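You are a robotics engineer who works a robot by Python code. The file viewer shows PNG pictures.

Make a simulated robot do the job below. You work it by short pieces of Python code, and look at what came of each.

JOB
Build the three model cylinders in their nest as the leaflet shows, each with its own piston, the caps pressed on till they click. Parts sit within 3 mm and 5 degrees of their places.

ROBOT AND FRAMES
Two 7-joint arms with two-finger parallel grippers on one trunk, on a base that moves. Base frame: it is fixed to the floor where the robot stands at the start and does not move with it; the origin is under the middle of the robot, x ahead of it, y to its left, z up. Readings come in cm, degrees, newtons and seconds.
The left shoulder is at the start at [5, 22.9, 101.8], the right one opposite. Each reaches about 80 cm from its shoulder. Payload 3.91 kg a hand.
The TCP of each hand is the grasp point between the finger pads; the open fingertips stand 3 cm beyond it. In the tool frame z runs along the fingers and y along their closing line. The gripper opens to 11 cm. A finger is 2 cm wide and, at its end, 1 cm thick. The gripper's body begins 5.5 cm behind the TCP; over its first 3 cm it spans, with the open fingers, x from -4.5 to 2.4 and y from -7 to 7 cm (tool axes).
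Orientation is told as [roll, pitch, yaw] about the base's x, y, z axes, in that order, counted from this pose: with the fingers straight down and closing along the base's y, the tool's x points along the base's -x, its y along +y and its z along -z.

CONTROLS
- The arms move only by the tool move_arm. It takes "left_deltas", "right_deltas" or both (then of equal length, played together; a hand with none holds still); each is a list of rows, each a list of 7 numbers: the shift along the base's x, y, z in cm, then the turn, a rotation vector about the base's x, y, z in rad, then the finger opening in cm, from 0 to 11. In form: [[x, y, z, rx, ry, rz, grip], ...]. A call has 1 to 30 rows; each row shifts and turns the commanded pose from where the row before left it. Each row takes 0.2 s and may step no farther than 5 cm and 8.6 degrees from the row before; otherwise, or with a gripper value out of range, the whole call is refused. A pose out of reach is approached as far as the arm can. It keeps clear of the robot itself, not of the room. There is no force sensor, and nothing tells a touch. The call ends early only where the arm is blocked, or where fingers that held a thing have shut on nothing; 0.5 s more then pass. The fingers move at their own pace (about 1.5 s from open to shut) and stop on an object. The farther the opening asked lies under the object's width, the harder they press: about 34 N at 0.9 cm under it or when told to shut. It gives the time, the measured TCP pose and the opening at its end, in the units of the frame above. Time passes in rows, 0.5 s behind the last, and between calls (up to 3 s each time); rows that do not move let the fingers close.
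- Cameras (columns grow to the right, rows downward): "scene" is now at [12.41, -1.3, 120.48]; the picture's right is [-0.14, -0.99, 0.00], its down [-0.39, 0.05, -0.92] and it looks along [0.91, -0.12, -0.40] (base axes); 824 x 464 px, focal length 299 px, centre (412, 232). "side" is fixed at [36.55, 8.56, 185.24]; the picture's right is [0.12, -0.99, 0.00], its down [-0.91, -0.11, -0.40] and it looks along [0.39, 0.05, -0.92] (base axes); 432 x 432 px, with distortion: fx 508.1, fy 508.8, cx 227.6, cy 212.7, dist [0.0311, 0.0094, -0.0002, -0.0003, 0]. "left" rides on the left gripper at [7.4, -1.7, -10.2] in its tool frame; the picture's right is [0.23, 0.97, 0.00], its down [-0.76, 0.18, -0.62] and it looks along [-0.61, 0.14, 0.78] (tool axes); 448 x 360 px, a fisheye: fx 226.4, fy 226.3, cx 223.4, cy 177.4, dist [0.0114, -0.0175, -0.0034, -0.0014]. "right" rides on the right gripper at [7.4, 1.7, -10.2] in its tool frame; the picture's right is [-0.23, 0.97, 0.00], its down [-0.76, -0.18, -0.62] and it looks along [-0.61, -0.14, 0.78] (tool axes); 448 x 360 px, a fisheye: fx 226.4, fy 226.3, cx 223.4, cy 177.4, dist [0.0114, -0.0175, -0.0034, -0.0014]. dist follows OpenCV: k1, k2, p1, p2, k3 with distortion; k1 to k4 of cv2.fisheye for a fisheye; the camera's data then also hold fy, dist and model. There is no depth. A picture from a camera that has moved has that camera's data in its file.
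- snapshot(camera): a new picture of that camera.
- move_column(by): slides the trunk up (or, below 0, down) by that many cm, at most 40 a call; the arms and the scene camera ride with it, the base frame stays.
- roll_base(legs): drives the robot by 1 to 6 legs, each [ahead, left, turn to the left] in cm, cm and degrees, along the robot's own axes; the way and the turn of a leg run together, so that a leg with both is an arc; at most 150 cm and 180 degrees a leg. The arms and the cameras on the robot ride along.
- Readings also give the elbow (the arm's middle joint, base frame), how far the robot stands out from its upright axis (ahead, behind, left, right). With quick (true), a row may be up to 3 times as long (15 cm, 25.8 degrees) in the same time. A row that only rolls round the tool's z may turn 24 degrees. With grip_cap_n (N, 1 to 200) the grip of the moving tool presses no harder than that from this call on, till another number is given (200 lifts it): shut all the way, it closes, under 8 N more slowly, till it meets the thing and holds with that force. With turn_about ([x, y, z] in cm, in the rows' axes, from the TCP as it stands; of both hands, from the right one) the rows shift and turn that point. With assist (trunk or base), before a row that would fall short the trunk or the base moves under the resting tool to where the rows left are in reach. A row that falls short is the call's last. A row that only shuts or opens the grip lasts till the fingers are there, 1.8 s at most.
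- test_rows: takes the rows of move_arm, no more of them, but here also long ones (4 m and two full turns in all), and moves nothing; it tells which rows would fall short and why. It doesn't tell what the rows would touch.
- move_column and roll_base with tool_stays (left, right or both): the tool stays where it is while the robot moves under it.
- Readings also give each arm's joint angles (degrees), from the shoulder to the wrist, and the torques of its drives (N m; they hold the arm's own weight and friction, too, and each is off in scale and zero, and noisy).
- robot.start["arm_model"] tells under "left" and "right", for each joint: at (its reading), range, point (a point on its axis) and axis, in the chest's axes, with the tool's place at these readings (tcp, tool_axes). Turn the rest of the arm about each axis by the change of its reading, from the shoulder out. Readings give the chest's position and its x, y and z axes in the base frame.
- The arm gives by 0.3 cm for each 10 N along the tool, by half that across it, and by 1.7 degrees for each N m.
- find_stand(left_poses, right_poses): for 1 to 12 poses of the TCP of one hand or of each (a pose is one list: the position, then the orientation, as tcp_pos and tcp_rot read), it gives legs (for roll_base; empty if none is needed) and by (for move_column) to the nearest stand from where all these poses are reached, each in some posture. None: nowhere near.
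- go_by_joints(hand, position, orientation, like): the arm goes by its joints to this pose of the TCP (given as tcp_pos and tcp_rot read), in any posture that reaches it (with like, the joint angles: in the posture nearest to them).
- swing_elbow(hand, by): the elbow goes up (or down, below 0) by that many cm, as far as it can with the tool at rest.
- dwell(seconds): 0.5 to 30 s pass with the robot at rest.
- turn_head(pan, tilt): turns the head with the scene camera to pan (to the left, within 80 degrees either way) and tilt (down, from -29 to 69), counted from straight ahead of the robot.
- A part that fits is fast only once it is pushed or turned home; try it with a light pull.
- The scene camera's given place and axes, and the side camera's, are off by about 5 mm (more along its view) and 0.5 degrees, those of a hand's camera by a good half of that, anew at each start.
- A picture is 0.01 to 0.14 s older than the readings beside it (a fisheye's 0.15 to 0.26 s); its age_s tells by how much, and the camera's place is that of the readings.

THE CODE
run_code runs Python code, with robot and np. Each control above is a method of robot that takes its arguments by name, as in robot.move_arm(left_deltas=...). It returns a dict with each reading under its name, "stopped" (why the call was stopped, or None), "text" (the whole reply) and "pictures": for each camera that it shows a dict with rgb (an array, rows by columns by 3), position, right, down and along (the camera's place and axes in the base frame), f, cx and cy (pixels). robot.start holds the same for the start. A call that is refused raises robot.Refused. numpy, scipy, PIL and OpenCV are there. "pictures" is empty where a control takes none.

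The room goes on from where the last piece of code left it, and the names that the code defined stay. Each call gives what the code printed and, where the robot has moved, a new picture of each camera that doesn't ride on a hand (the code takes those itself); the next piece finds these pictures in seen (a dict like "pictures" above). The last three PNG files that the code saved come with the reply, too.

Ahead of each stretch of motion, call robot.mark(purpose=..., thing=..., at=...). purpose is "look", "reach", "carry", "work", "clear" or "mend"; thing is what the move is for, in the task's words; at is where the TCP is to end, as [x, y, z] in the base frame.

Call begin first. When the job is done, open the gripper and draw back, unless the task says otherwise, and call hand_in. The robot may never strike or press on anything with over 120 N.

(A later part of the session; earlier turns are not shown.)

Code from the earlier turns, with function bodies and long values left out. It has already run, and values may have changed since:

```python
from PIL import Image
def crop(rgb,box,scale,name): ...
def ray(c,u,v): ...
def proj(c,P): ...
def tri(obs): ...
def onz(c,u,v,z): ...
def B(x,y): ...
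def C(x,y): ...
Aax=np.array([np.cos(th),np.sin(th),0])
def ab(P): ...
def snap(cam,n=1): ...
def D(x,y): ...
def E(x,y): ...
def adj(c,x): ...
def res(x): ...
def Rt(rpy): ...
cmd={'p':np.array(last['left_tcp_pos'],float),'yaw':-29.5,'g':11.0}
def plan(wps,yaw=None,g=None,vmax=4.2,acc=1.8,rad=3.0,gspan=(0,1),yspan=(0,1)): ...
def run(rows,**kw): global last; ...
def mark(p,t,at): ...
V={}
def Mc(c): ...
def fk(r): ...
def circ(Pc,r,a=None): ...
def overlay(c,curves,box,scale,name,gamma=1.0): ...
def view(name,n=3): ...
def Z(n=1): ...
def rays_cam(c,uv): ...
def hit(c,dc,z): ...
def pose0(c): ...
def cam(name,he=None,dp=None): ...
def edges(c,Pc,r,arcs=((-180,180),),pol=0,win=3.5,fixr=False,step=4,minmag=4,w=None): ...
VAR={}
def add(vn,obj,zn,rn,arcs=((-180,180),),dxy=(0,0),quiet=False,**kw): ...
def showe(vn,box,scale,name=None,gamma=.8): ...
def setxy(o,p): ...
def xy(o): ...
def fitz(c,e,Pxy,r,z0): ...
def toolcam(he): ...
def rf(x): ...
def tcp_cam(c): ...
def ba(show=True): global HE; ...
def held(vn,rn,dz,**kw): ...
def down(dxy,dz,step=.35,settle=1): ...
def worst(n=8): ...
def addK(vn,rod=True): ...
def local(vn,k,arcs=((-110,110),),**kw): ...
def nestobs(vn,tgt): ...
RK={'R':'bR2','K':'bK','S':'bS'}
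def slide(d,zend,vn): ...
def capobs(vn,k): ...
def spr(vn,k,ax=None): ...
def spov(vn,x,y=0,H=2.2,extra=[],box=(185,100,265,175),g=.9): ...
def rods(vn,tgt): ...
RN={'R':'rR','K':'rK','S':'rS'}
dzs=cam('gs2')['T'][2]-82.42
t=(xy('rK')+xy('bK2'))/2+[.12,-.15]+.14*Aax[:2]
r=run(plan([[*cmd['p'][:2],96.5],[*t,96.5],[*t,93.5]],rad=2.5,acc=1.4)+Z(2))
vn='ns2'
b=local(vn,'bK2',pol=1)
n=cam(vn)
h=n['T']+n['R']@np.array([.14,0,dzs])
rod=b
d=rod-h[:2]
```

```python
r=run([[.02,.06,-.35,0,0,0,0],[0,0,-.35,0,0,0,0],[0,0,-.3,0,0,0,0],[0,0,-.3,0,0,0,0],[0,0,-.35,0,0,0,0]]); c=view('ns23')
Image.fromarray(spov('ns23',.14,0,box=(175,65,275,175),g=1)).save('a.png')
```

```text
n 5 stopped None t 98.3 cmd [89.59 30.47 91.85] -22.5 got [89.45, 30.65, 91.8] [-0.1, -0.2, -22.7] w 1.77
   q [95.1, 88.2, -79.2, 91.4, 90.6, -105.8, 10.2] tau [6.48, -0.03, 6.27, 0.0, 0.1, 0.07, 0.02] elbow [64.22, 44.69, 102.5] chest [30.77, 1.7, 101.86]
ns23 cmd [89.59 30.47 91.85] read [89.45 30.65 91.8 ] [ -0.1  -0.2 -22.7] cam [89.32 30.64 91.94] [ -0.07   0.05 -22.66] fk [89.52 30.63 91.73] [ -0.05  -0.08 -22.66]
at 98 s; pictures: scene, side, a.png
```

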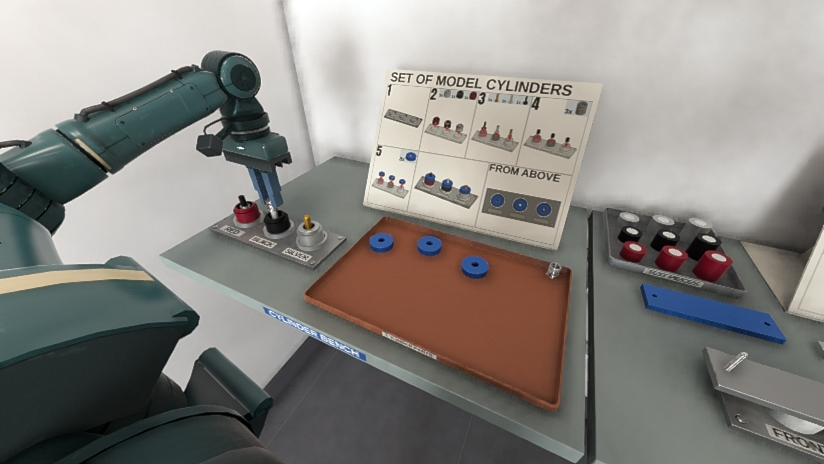

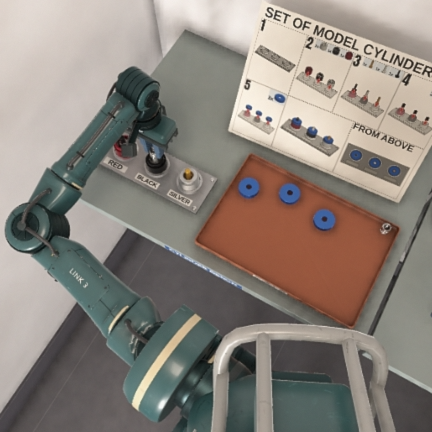

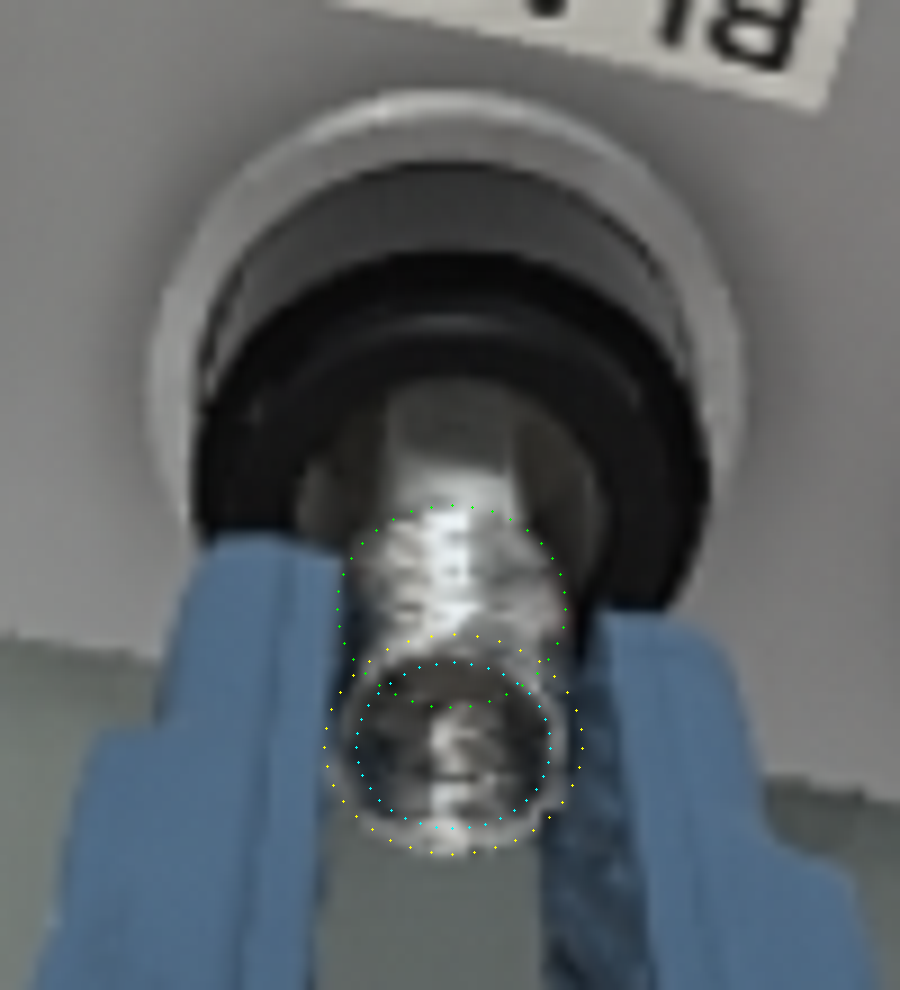

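```python
r=run([[0,0,-.55,0,0,0,0],[0,0,-.72,0,0,0,0],[0,0,-.58,0,0,0,0],[0,0,-.28,0,0,0,0]]); c=view('ns24')
assert r['left_tcp_pos'][2]<89.95 and not r['stopped']
mark('clear','spring',cmd['p']+[0,0,5])
r=run([[0,0,0,0,0,0,2.8]]); c=view('ns25')
Image.fromarray(np.hstack([overlay(V[k],[],(165,75,285,185),5,None,.8) for k in('ns24','ns25')])).save('b.png')
t=xy('sp3')+[.05,-.03]
mark('reach','spring',[*t,86.7])
rows=plan([[*cmd['p'][:2],95],[*t,94],[*t,89.0]],rad=2.5,acc=1.6)
r=run(rows+Z(1)); vn='hs3';c=view(vn)
n=cam(vn); f=edges(n,[*xy('sp3'),VAR['zsp']],VAR['rsp'],((75,285),),pol=-1,step=6,fixr=True); d=f['P']-n['T'];print(f['P'],f['n'],d)
overlay(cam(vn),[circ(f['P'],VAR['rsp'])[::2]],(100,20,350,200),5,'a.png');
```

```text
n 4 stopped None t 99.3 cmd [89.59 30.47 89.72] -22.5 got [89.47, 30.43, 89.82] [0.0, -0.2, -22.7] w 1.77
   q [92.7, 89.0, -80.6, 92.6, 90.6, -102.1, 10.5] tau [6.37, 0.26, 6.34, -0.05, 0.06, 0.11, 0.09] elbow [64.0, 44.94, 102.44] chest [30.78, 1.7, 101.86]
ns24 cmd [89.59 30.47 89.72] read [89.47 30.43 89.82] [  0.   -0.2 -22.7] cam [89.51 30.49 89.82] [ -0.05  -0.11 -22.69] fk [89.5  30.46 89.61] [  0.01   0.01 -22.72]
n 1 stopped None t 99.9 cmd [89.59 30.47 89.72] -22.5 got [89.46, 30.42, 89.8] [0.0, -0.2, -22.7] w 2.78
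   q [92.7, 89.0, -80.6, 92.6, 90.6, -102.0, 10.5] tau [6.66, 0.19, 6.43, -0.2, 0.06, -0.03, 0.02] elbow [64.0, 44.94, 102.44] chest [30.77, 1.7, 101.86]
ns25 cmd [89.59 30.47 89.72] read [89.46 30.42 89.8 ] [  0.   -0.2 -22.7] cam [89.51 30.48 89.81] [ -0.05  -0.12 -22.7 ] fk [89.51 30.44 89.61] [ -0.01  -0.09 -22.72]
n 18 stopped None t 103.7 cmd [ 79.75 -20.52  89.  ] -22.5 got [79.78, -20.59, 88.99] [0.0, -0.2, -22.7] w 2.78
   q [96.3, 14.1, -88.6, 70.2, 94.7, -94.8, 63.3] tau [15.58, 1.29, 6.07, -0.41, -0.01, 0.08, 0.08] elbow [75.64, 9.15, 105.11] chest [30.68, 1.71, 101.88]
hs3 cmd [ 79.75 -20.52  89.  ] read [ 79.78 -20.59  88.99] [  0.   -0.2 -22.7] cam [ 79.64 -20.63  88.99] [ -0.05  -0.   -22.68] fk [ 79.63 -20.6   88.98] [  0.    -0.08 -22.63]
[ 79.83 -20.56  84.48] (33, 35) [ 0.17  0.05 -4.5 ]
at 104 s; pictures: scene, side, b.png, a.png
```

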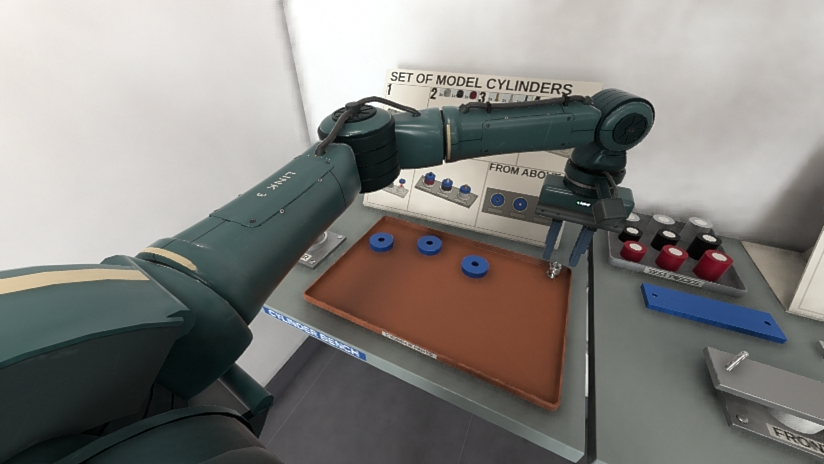

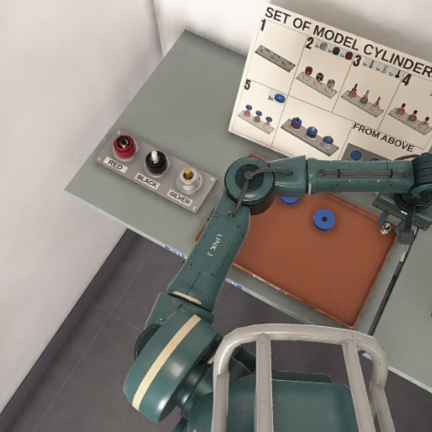

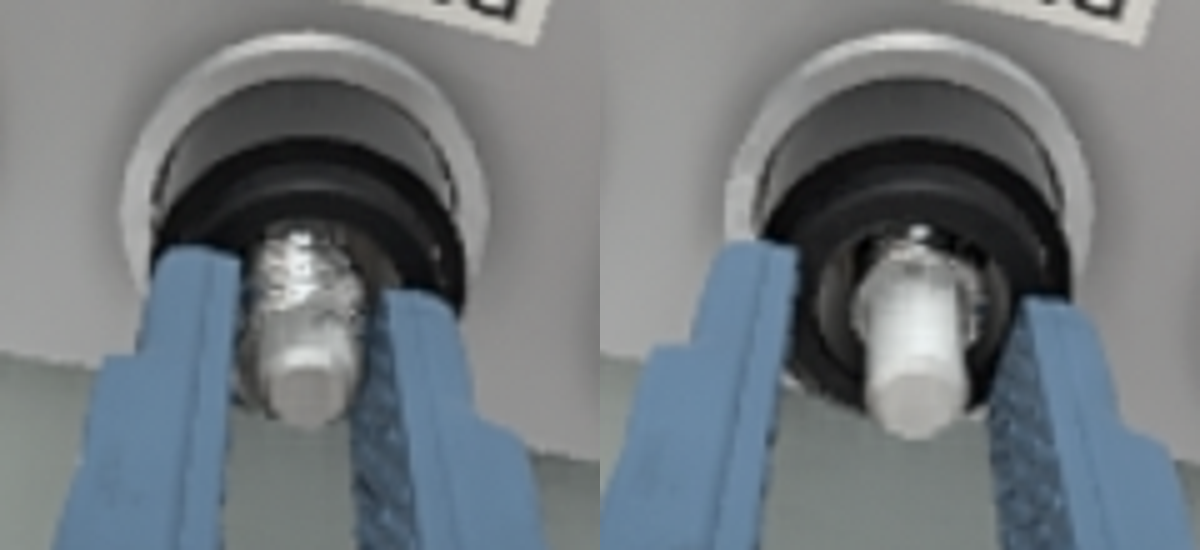

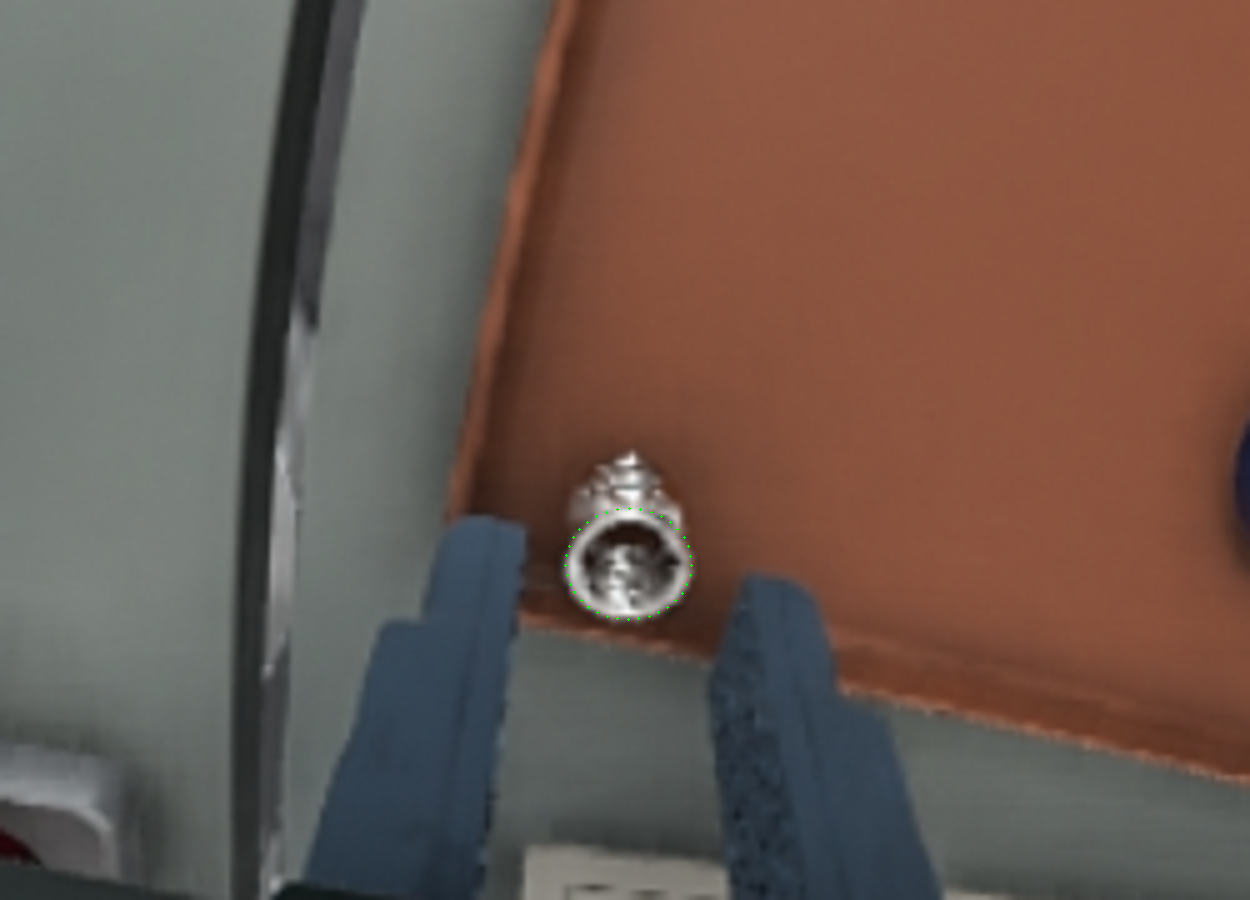

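```python
def rimedge(vn,u,v0,v1):
    col=V[vn]['rgb'][v0:v1,u-1:u+2].astype(float).mean(1); s=col[:,0]-col[:,2]; g=-np.diff(s); i=g.argmax(); w=np.clip(g[max(i-1,0):i+2],0,None); return v0+.5+(w*np.arange(max(i-1,0),i+2)).sum()/w.sum()
e1=(240,rimedge('hs3',240,145,158)); e2=(200,rimedge('hR',200,193,208)); print(e1,e2)
zs=np.arange(82.6,84.1,.05); da=[ab(onz(cam('hs3'),*e1,z))[0]-ab(onz(cam('hR'),*e2,z))[0] for z in zs]; zr=zs[np.abs(da).argmin()]; print('rim z',zr,ab(onz(cam('hs3'),*e1,zr)),ab(onz(cam('hR'),*e2,zr)),'side rim',ab(onz(cam('hs3'),194.5,118,zr)),ab(f['P']))
zt=max(86.5,zr+3.3);assert zt<86.9
r=run(plan([[*(cmd['p'][:2]+[.06,.06]),zt]],acc=1.2)); vn='gs30';c=view(vn)
n=cam(vn); f=edges(n,f['P'],VAR['rsp'],((75,285),),pol=-1,step=6,fixr=True); d=n['R'].T@(f['P']-n['T']);print(d);assert abs(d[1])<.22
r=run([[0,0,0,0,0,0,0]],grip_cap_n=13); c=view('gs3')
dzs=cam('gs3')['T'][2]-82.42;print(dzs)
Image.fromarray(np.hstack([spov(k,0) for k in('gs30','gs3')])).save('a.png')
```

```text
(240, np.float64(151.56741573033707)) (200, np.float64(201.73728813559322))
rim z 83.59999999999994 [83.51 13.24 83.6 ] [83.5  15.13 83.6 ] side rim [81.33  9.13 83.6 ] [81.62 11.56 84.48]
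n 3 stopped None t 104.7 cmd [ 79.81 -20.46  86.9 ] -22.5 got [79.75, -20.37, 86.84] [0.0, -0.2, -22.7] w 2.78
   q [94.2, 15.0, -89.2, 71.6, 93.2, -93.0, 63.6] tau [15.43, 1.33, 6.04, -0.43, 0.03, 0.06, 0.06] elbow [75.96, 9.28, 104.3] chest [30.69, 1.71, 101.88]
gs30 cmd [ 79.81 -20.46  86.9 ] read [ 79.75 -20.37  86.84] [  0.   -0.2 -22.7] cam [ 79.79 -20.31  86.86] [ -0.09  -0.09 -22.69] fk [ 79.72 -20.3   86.86] [ -0.05  -0.08 -22.67]
[-0.11 -0.1   2.37]
n 1 stopped None t 105.7 cmd [ 79.81 -20.46  86.9 ] -22.5 got [79.75, -20.37, 86.82] [0.0, -0.2, -22.7] w 1.76
   q [94.2, 15.0, -89.2, 71.6, 93.2, -93.0, 63.6] tau [15.82, 0.99, 5.98, -0.57, 0.05, 0.02, 0.03] elbow [75.98, 9.64, 104.01] chest [30.68, 1.7, 101.88]
gs3 cmd [ 79.81 -20.46  86.9 ] read [ 79.75 -20.37  86.82] [  0.   -0.2 -22.7] cam [ 79.79 -20.31  86.85] [ -0.1   -0.09 -22.68] fk [ 79.71 -20.31  86.86] [ -0.04  -0.08 -22.67]
4.4236381360377806
at 106 s; pictures: scene, side, a.png
```

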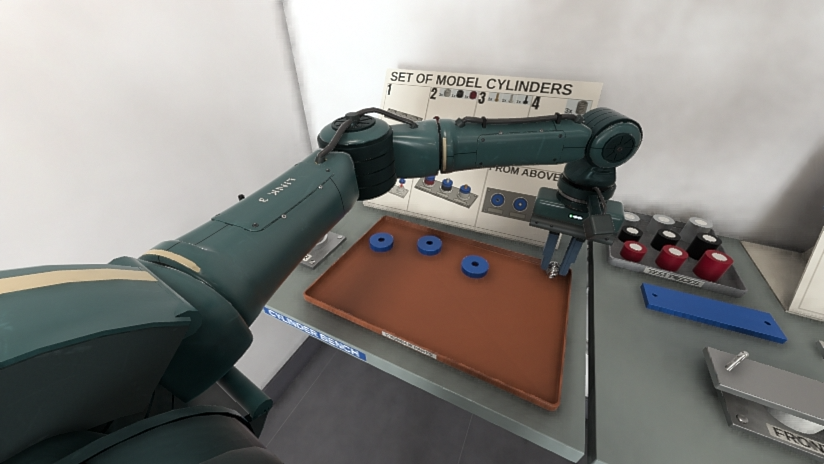

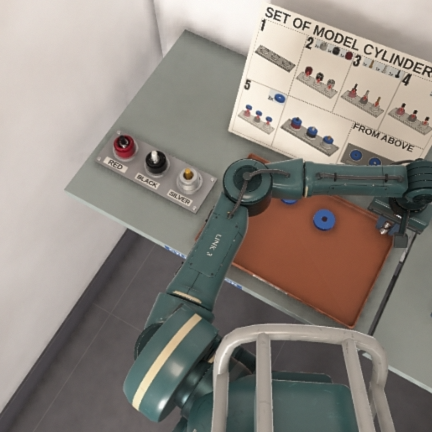

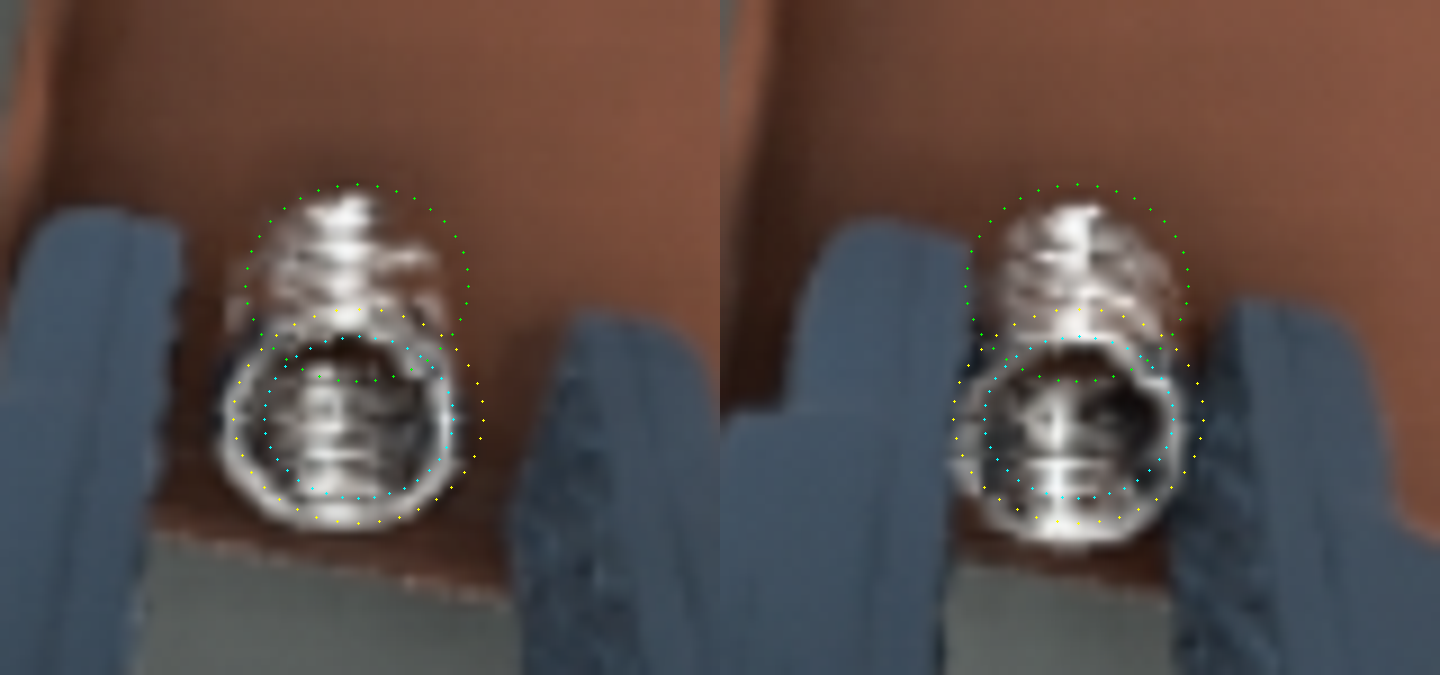

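```python
t=(xy('rS')+xy('bS2'))/2+[.1,-.08]-.18*Aax[:2]
mark('carry','spring',[*t,89.7])
r=run(plan([[*cmd['p'][:2],96],[*t,97],[*t,93.85]],rad=2.5,acc=1.4)+Z(2)); vn='ns3'; c=view(vn)
setxy('bK3',xy('bK2'));setxy('rK3',xy('bK2'));RK['K']='bK3';RN['K']='rK3'
nestobs(vn,'S');rods(vn,'S');capobs(vn,'cap1'); b=local(vn,'bS2',arcs=((-60,60),),pol=1,win=3);n=cam(vn);print(xy('rR3'),xy('rK3'),xy('rS'),VAR['zrn'],n['T'])
h=n['T']+n['R']@np.array([-.18,-.02,dzs]);rod=b+.5*(xy('rS')-xy('bS2'));d=rod-h[:2];print(h,d)
Image.fromarray(spov(vn,-.18,-.02,extra=[circ([*rod,VAR['zrn']],VAR['rrod'])[::2],circ([*rod,87],VAR['rrod'])[::2]],box=(175,65,275,175),g=1)).save('a.png')
```

```text
n 18 stopped None t 109.6 cmd [85.92 22.74 93.85] -22.5 got [85.8, 22.9, 93.85] [0.0, -0.2, -22.7] w 1.76
   q [98.7, 83.9, -79.2, 103.3, 95.6, -108.6, 27.3] tau [7.19, -0.36, 5.94, -0.61, 0.0, 0.09, -0.04] elbow [66.13, 43.43, 102.93] chest [30.74, 1.74, 101.99]
ns3 cmd [85.92 22.74 93.85] read [85.8  22.9  93.85] [  0.   -0.2 -22.7] cam [85.68 22.77 93.86] [ -0.03  -0.   -22.61] fk [85.73 22.84 93.95] [ -0.05  -0.07 -22.67]
chi2 759.1 HE [ 0.04  0.   -0.01 -0.13 -0.06  0.36]
local bS2 [86.02 22.77 85.67] (27, 30) map [86.02 22.76]
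[92.45 38.39] [89.38 30.64] [85.94 22.75] 88.48941470310852 [85.71 22.78 93.87]
[85.87 22.69 89.45] [0.11 0.08]
at 110 s; pictures: scene, side, a.png
```

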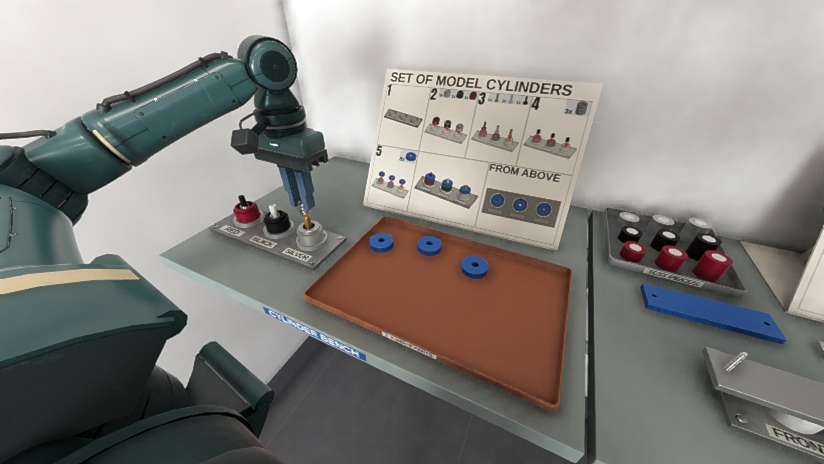

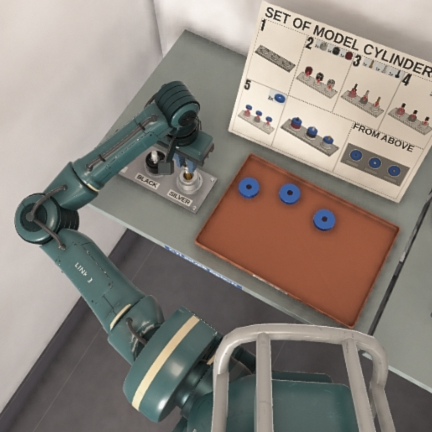

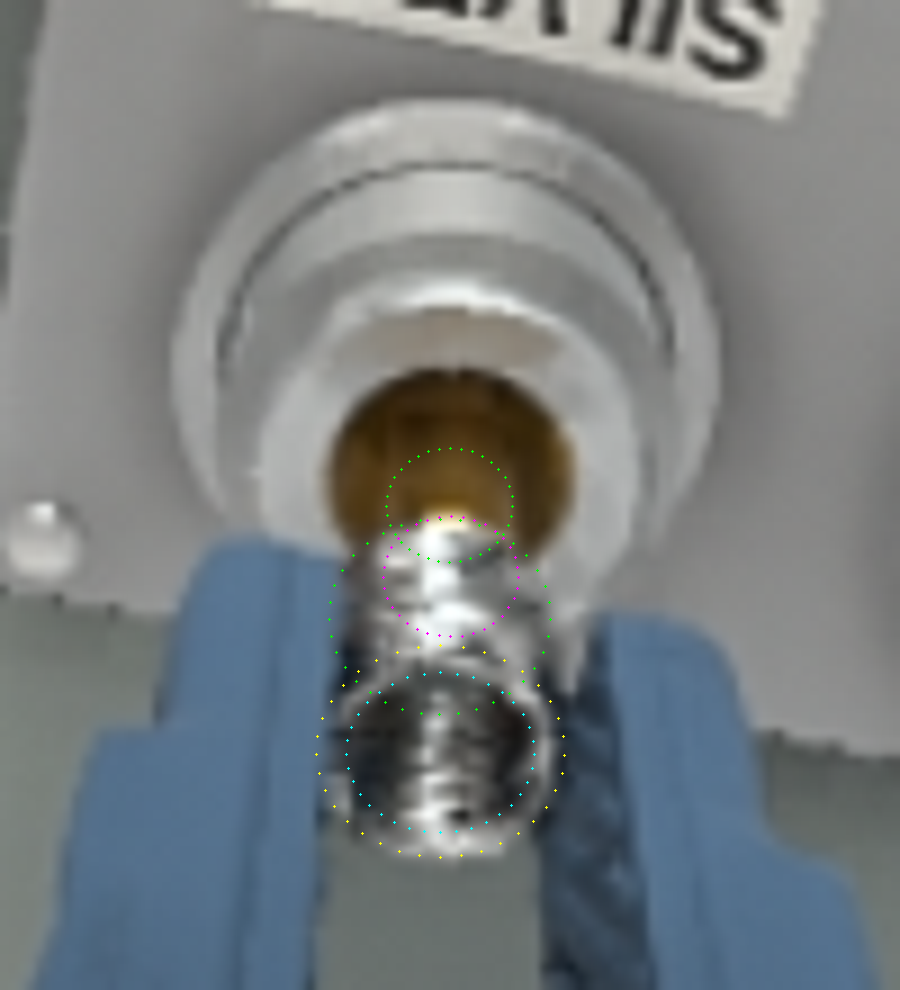

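```python
r=down((.06,.07),-.55,step=.3,settle=0); vn='ns32'; c=view(vn)
nestobs(vn,'S');rods(vn,'S');capobs(vn,'cap1'); b=local(vn,'bS2',arcs=((-60,60),),pol=1,win=3);n=cam(vn)
h=n['T']+n['R']@np.array([-.18,-.02,dzs]);rod=b+[-.07,.01];d=rod-h[:2];print(h,d)
ims=[spov(vn,-.18,-.02,extra=[circ([*rod,VAR['zrn']],VAR['rrod'])[::2]],box=(185,65,265,175),g=.8)]
if np.linalg.norm(d)<.13:
    r=run([[d[0]*.7,d[1]*.7,-.15,0,0,0,0],[0,0,-.25,0,0,0,0],[0,0,-.3,0,0,0,0],[0,0,-.35,0,0,0,0]]); c=view('ns33'); ims.append(spov('ns33',-.18,-.02,box=(185,65,265,175),g=.8))
Image.fromarray(np.hstack(ims)).save('a.png')
```

```text
n 2 stopped None t 110.3 cmd [85.98 22.81 93.3 ] -22.5 got [85.94, 23.08, 93.34] [-0.1, -0.2, -22.7] w 1.76
   q [98.0, 84.3, -79.6, 103.3, 95.2, -107.5, 26.7] tau [7.11, -0.25, 6.08, -0.35, 0.02, 0.07, 0.04] elbow [65.52, 43.47, 102.99] chest [30.75, 1.75, 101.99]
ns32 cmd [85.98 22.81 93.3 ] read [85.94 23.08 93.34] [ -0.1  -0.2 -22.7] cam [85.82 22.85 93.19] [ -0.09  -0.07 -22.71] fk [85.9  23.   93.32] [ -0.1   -0.13 -22.74]
chi2 786.2 HE [ 0.05  0.   -0.01 -0.14 -0.06  0.35]
local bS2 [86.03 22.78 85.67] (29, 30) map [86.03 22.77]
[86.   22.82 88.99] [-0.04 -0.03]
n 4 stopped None t 111.6 cmd [85.95 22.79 92.25] -22.5 got [85.89, 23.02, 92.2] [-0.1, -0.1, -22.7] w 1.76
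   q [96.7, 84.8, -80.2, 103.8, 94.7, -105.8, 26.5] tau [7.61, -0.03, 6.3, -0.52, 0.02, -0.02, 0.02] elbow [65.69, 43.25, 102.93] chest [30.74, 1.74, 101.99]
ns33 cmd [85.95 22.79 92.25] read [85.89 23.02 92.2 ] [ -0.1  -0.1 -22.7] cam [85.91 23.01 92.27] [ -0.05  -0.07 -22.7 ] fk [85.93 23.02 92.23] [ -0.07  -0.01 -22.77]
at 112 s; pictures: scene, side, a.png
```

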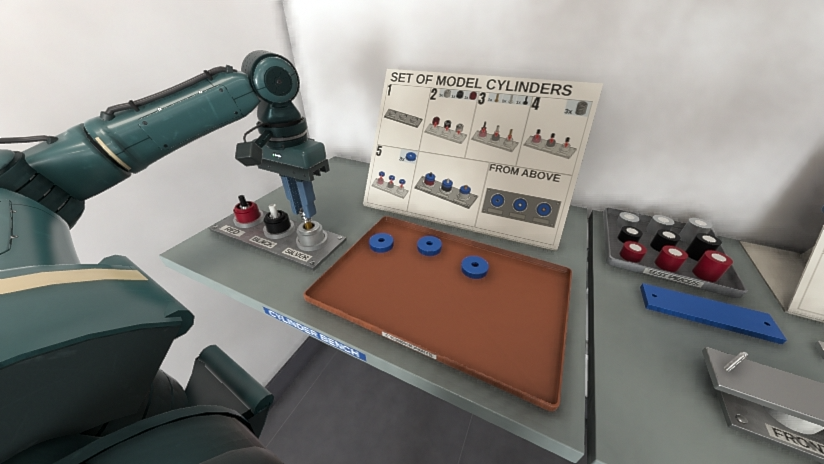

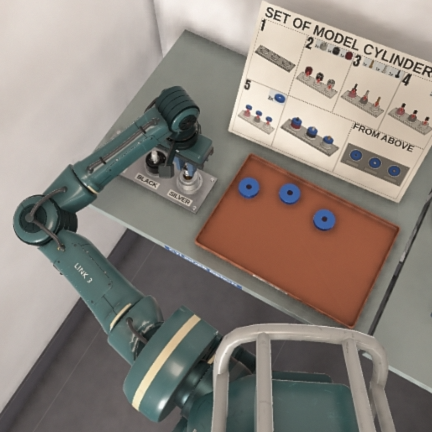

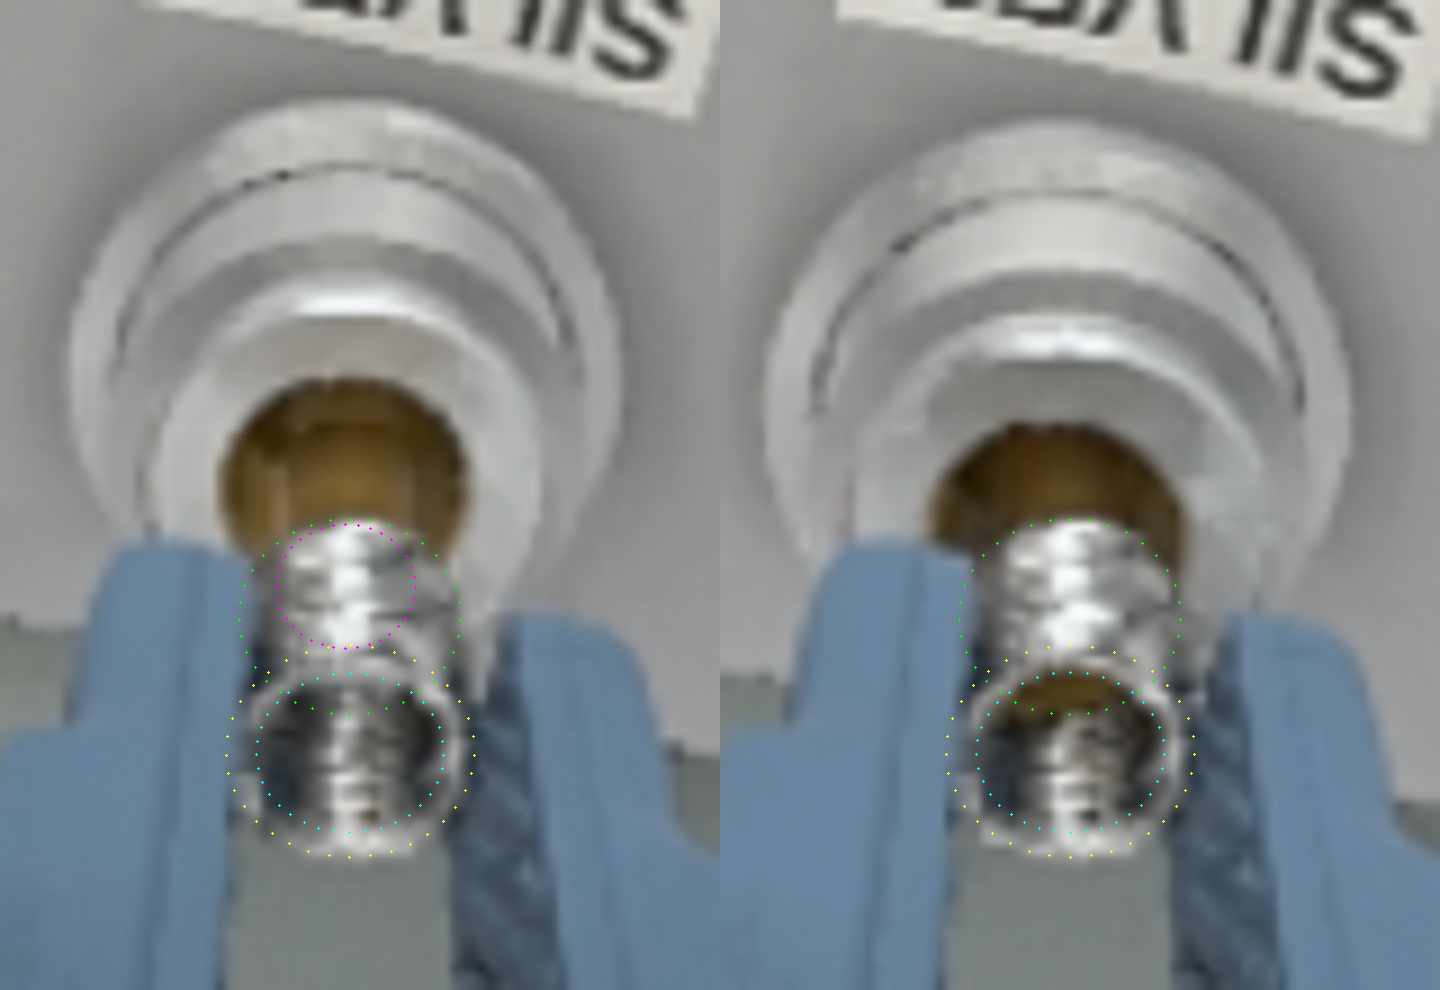

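```python
r=run([[-.02,-.07,-.6,0,0,0,0],[0,0,-.6,0,0,0,0],[0,0,-.55,0,0,0,0],[0,0,-.5,0,0,0,0],[0,0,-.28,0,0,0,0]]); c=view('ns34')
assert r['left_tcp_pos'][2]<89.95 and not r['stopped']
mark('clear','spring',cmd['p']+[0,0,5])
r=run([[0,0,0,0,0,0,5.8]]); c=view('ns35')
Image.fromarray(np.hstack([overlay(V[k],[],(165,75,285,185),5,None,.8) for k in('ns34','ns35')])).save('b.png')
vn='ns35';setxy('bS3',xy('bS2'));setxy('rS3',xy('bS2'));RK['S']='bS3';RN['S']='rS3'
nestobs(vn,'S');rods(vn,'');capobs(vn,'cap1'); b=local(vn,'bS3',arcs=((-60,60),),pol=1,win=3)
for k in 'RKS': print(k,xy(RK[k]),xy(RN[k]))
for k in('cap1','cap2','cap3'): print(k,xy(k),ab([*xy(k),0]))
print({k:round(v,3) for k,v in VAR.items() if '.' not in k})
showe(vn,(60,50,448,220),4,'a.png',gamma=.7);
```

```text
n 5 stopped None t 113.0 cmd [85.93 22.72 89.72] -22.5 got [85.7, 22.84, 89.79] [0.0, -0.2, -22.7] w 1.76
   q [94.0, 85.9, -81.6, 105.5, 93.6, -101.7, 26.8] tau [6.85, -0.41, 6.58, -0.75, 0.13, -0.1, 0.01] elbow [65.2, 43.98, 102.74] chest [30.74, 1.75, 101.99]
ns34 cmd [85.93 22.72 89.72] read [85.7  22.84 89.79] [  0.   -0.2 -22.7] cam [85.79 22.75 89.8 ] [  0.02  -0.11 -22.67] fk [85.78 22.86 89.86] [ -0.04  -0.16 -22.75]
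n 1 stopped None t 113.7 cmd [85.93 22.72 89.72] -22.5 got [85.71, 22.83, 89.79] [0.0, -0.2, -22.7] w 5.8
   q [94.0, 85.9, -81.6, 105.4, 93.6, -101.8, 26.8] tau [7.36, 0.05, 6.37, -0.53, 0.06, 0.03, 0.02] elbow [65.12, 43.96, 102.63] chest [30.74, 1.74, 101.99]
ns35 cmd [85.93 22.72 89.72] read [85.71 22.83 89.79] [  0.   -0.2 -22.7] cam [85.79 22.74 89.79] [  0.02  -0.09 -22.67] fk [85.79 22.91 89.87] [ -0.01  -0.06 -22.65]
chi2 806.0 HE [ 0.05  0.   -0.01 -0.14 -0.06  0.35]
local bS3 [86.01 22.76 85.67] (29, 30) map [86.01 22.76]
R [92.5  38.46] [92.44 38.39]
K [89.35 30.62] [89.38 30.63]
S [86.01 22.76] [85.93 22.75]
cap1 [86.23  9.42] [76.06 41.7   0.  ]
cap2 [85.82  0.28] [79.18 33.1   0.  ]
cap3 [80.46 -7.55] [77.23 23.81  0.  ]
{'zring': 83.526, 'rri': 2.354, 'rro': 2.962, 'zcap': 83.499, 'rcap': 2.273, 'rhole': 0.618, 'zbar': 85.891, 'rboreR': 1.491, 'rboreS': 1.12, 'rboreK': 1.295, 'zsh': 85.302, 'rbar': 2.286, 'ztray': 82.325, 'rneck': 1.83, 'zph': 83.232, 'rpK': 1.429, 'rpW': 1.261, 'rpG': 1.054, 'zpt': 87.553, 'rrod': 0.578, 'zbn': 86.287, 'zshn': 85.673, 'zsp': 84.483, 'rsp': 0.921, 'zrn': 88.495}
at 114 s; pictures: scene, side, b.png, a.png
```

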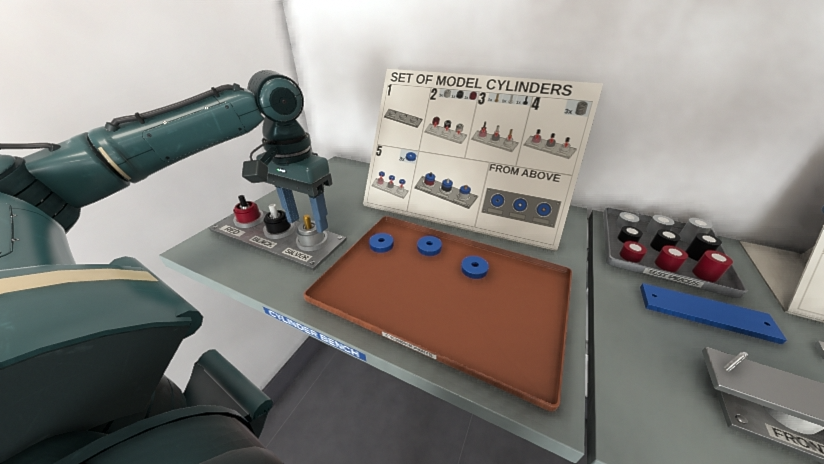

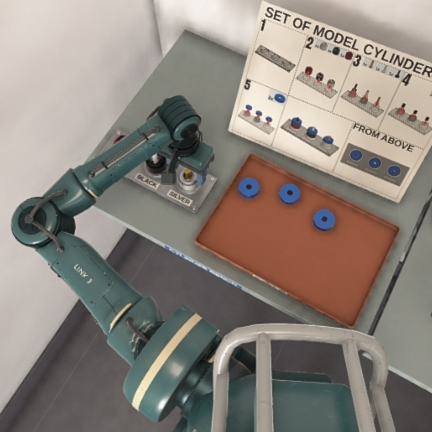

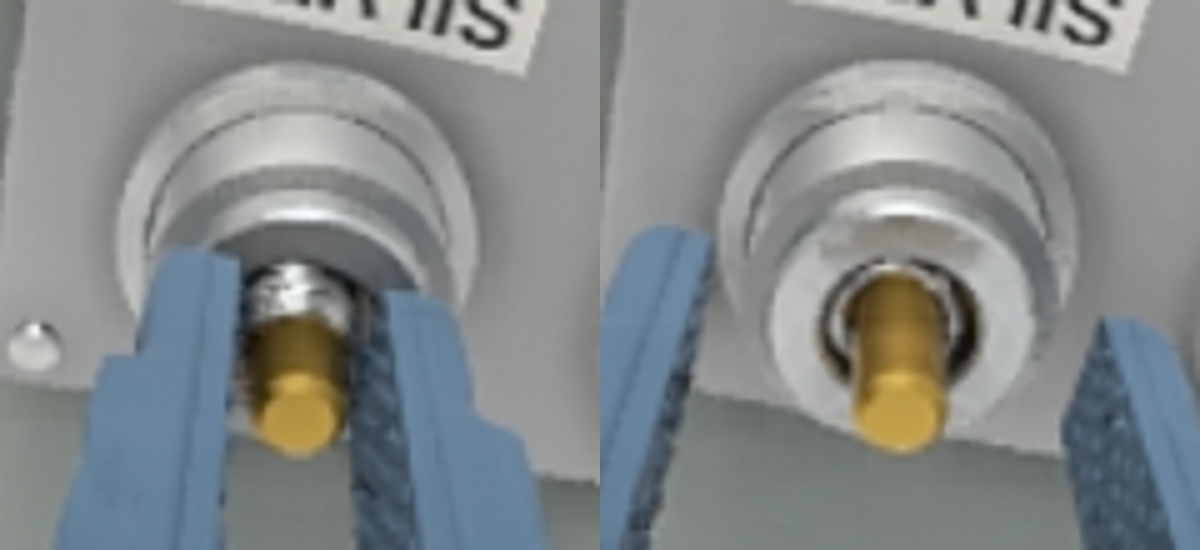

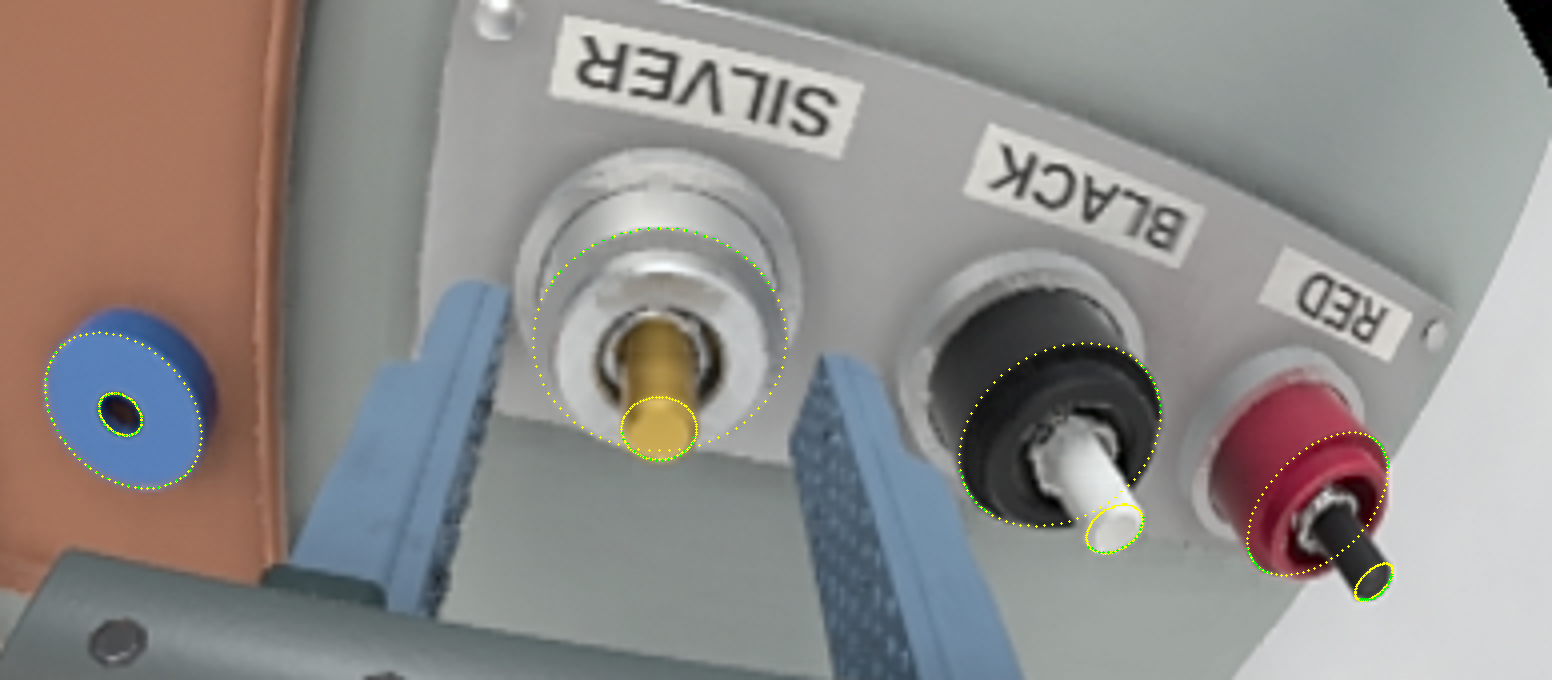

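```python
t=xy('cap2')+[.12,-.05]
mark('reach','cap',[*t,85.6])
r=run(plan([[*cmd['p'][:2],94],[*t,93],[*t,88.3]],rad=2.2,acc=1.6)+Z(1)); vn='hc2';c=view(vn)
def capfit(vn,k):
    n=cam(vn); f=edges(n,[*xy(k),VAR['zcap']],VAR['rhole'],pol=1,w=[0,0,1],win=4,step=10); d=f['P']-n['T']; print(k,f['P'],round(f['r'],3),f['n'],'map',xy(k),'d',d,'tool',n['R'].T@d); return d
d=capfit(vn,'cap2');assert np.linalg.norm(d[:2])<.45
r=run(plan([[*(cmd['p'][:2]+.75*d[:2]),85.62]],acc=1.2)); vn='gc20';c=view(vn)
d=capfit(vn,'cap2');assert abs((cam(vn)['R'].T@d)[1])<.25
r=run([[0,0,0,0,0,0,0]],grip_cap_n=200); c=view('gc2');d=capfit('gc2','cap2')
Image.fromarray(np.vstack([overlay(V[k],[],(60,70,400,210),4,None) for k in('gc20','gc2')])).save('a.png')
```

```text
n 11 stopped None t 116.3 cmd [85.94  0.23 88.3 ] -22.5 got [85.92, 0.36, 88.17] [0.0, -0.2, -22.7] w 5.8
   q [94.8, 50.7, -87.2, 95.4, 93.6, -96.1, 51.8] tau [12.59, 0.65, 6.79, -0.51, 0.01, 0.13, 0.02] elbow [75.78, 28.44, 104.04] chest [30.74, 1.74, 102.0]
hc2 cmd [85.94  0.23 88.3 ] read [85.92  0.36 88.17] [  0.   -0.2 -22.7] cam [85.87  0.42 88.24] [  0.1   -0.05 -22.71] fk [85.85  0.33 88.24] [ -0.04  -0.1  -22.72]
cap2 [85.91  0.38 83.5 ] 0.64 (36, 36) map [85.82  0.28] d [ 0.05  0.01 -4.72] tool [-0.03  0.03  4.72]
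n 3 stopped None t 117.2 cmd [85.98  0.23 85.62] -22.5 got [85.85, 0.41, 85.52] [0.0, -0.2, -22.7] w 5.8
   q [91.9, 51.2, -88.0, 96.1, 91.5, -93.2, 51.9] tau [13.03, 0.82, 6.49, -0.07, 0.02, 0.08, 0.05] elbow [75.8, 28.55, 102.66] chest [30.74, 1.75, 102.01]
gc20 cmd [85.98  0.23 85.62] read [85.85  0.41 85.52] [  0.   -0.2 -22.7] cam [85.8   0.41 85.59] [ -0.02  -0.   -22.65] fk [85.87  0.42 85.58] [ -0.07  -0.13 -22.62]
cap2 [85.66  0.38 83.5 ] 0.619 (30, 36) map [85.82  0.28] d [-0.16 -0.03 -2.06] tool [ 0.14 -0.09  2.06]
n 1 stopped None t 118.3 cmd [85.98  0.23 85.62] -22.5 got [85.85, 0.4, 85.52] [0.0, -0.2, -22.7] w 4.48
   q [91.9, 51.2, -88.0, 96.1, 91.5, -93.2, 51.9] tau [12.95, 0.48, 6.54, -0.41, 0.05, -0.01, 0.02] elbow [75.8, 28.55, 102.66] chest [30.74, 1.74, 102.01]
gc2 cmd [85.98  0.23 85.62] read [85.85  0.4  85.52] [  0.   -0.2 -22.7] cam [85.79  0.41 85.58] [ -0.02  -0.02 -22.66] fk [85.87  0.41 85.58] [ -0.07  -0.13 -22.62]
cap2 [85.91  0.35 83.5 ] 0.641 (36, 36) map [85.82  0.28] d [ 0.09 -0.06 -2.06] tool [-0.1  -0.02  2.06]
at 118 s; pictures: scene, side, a.png
```

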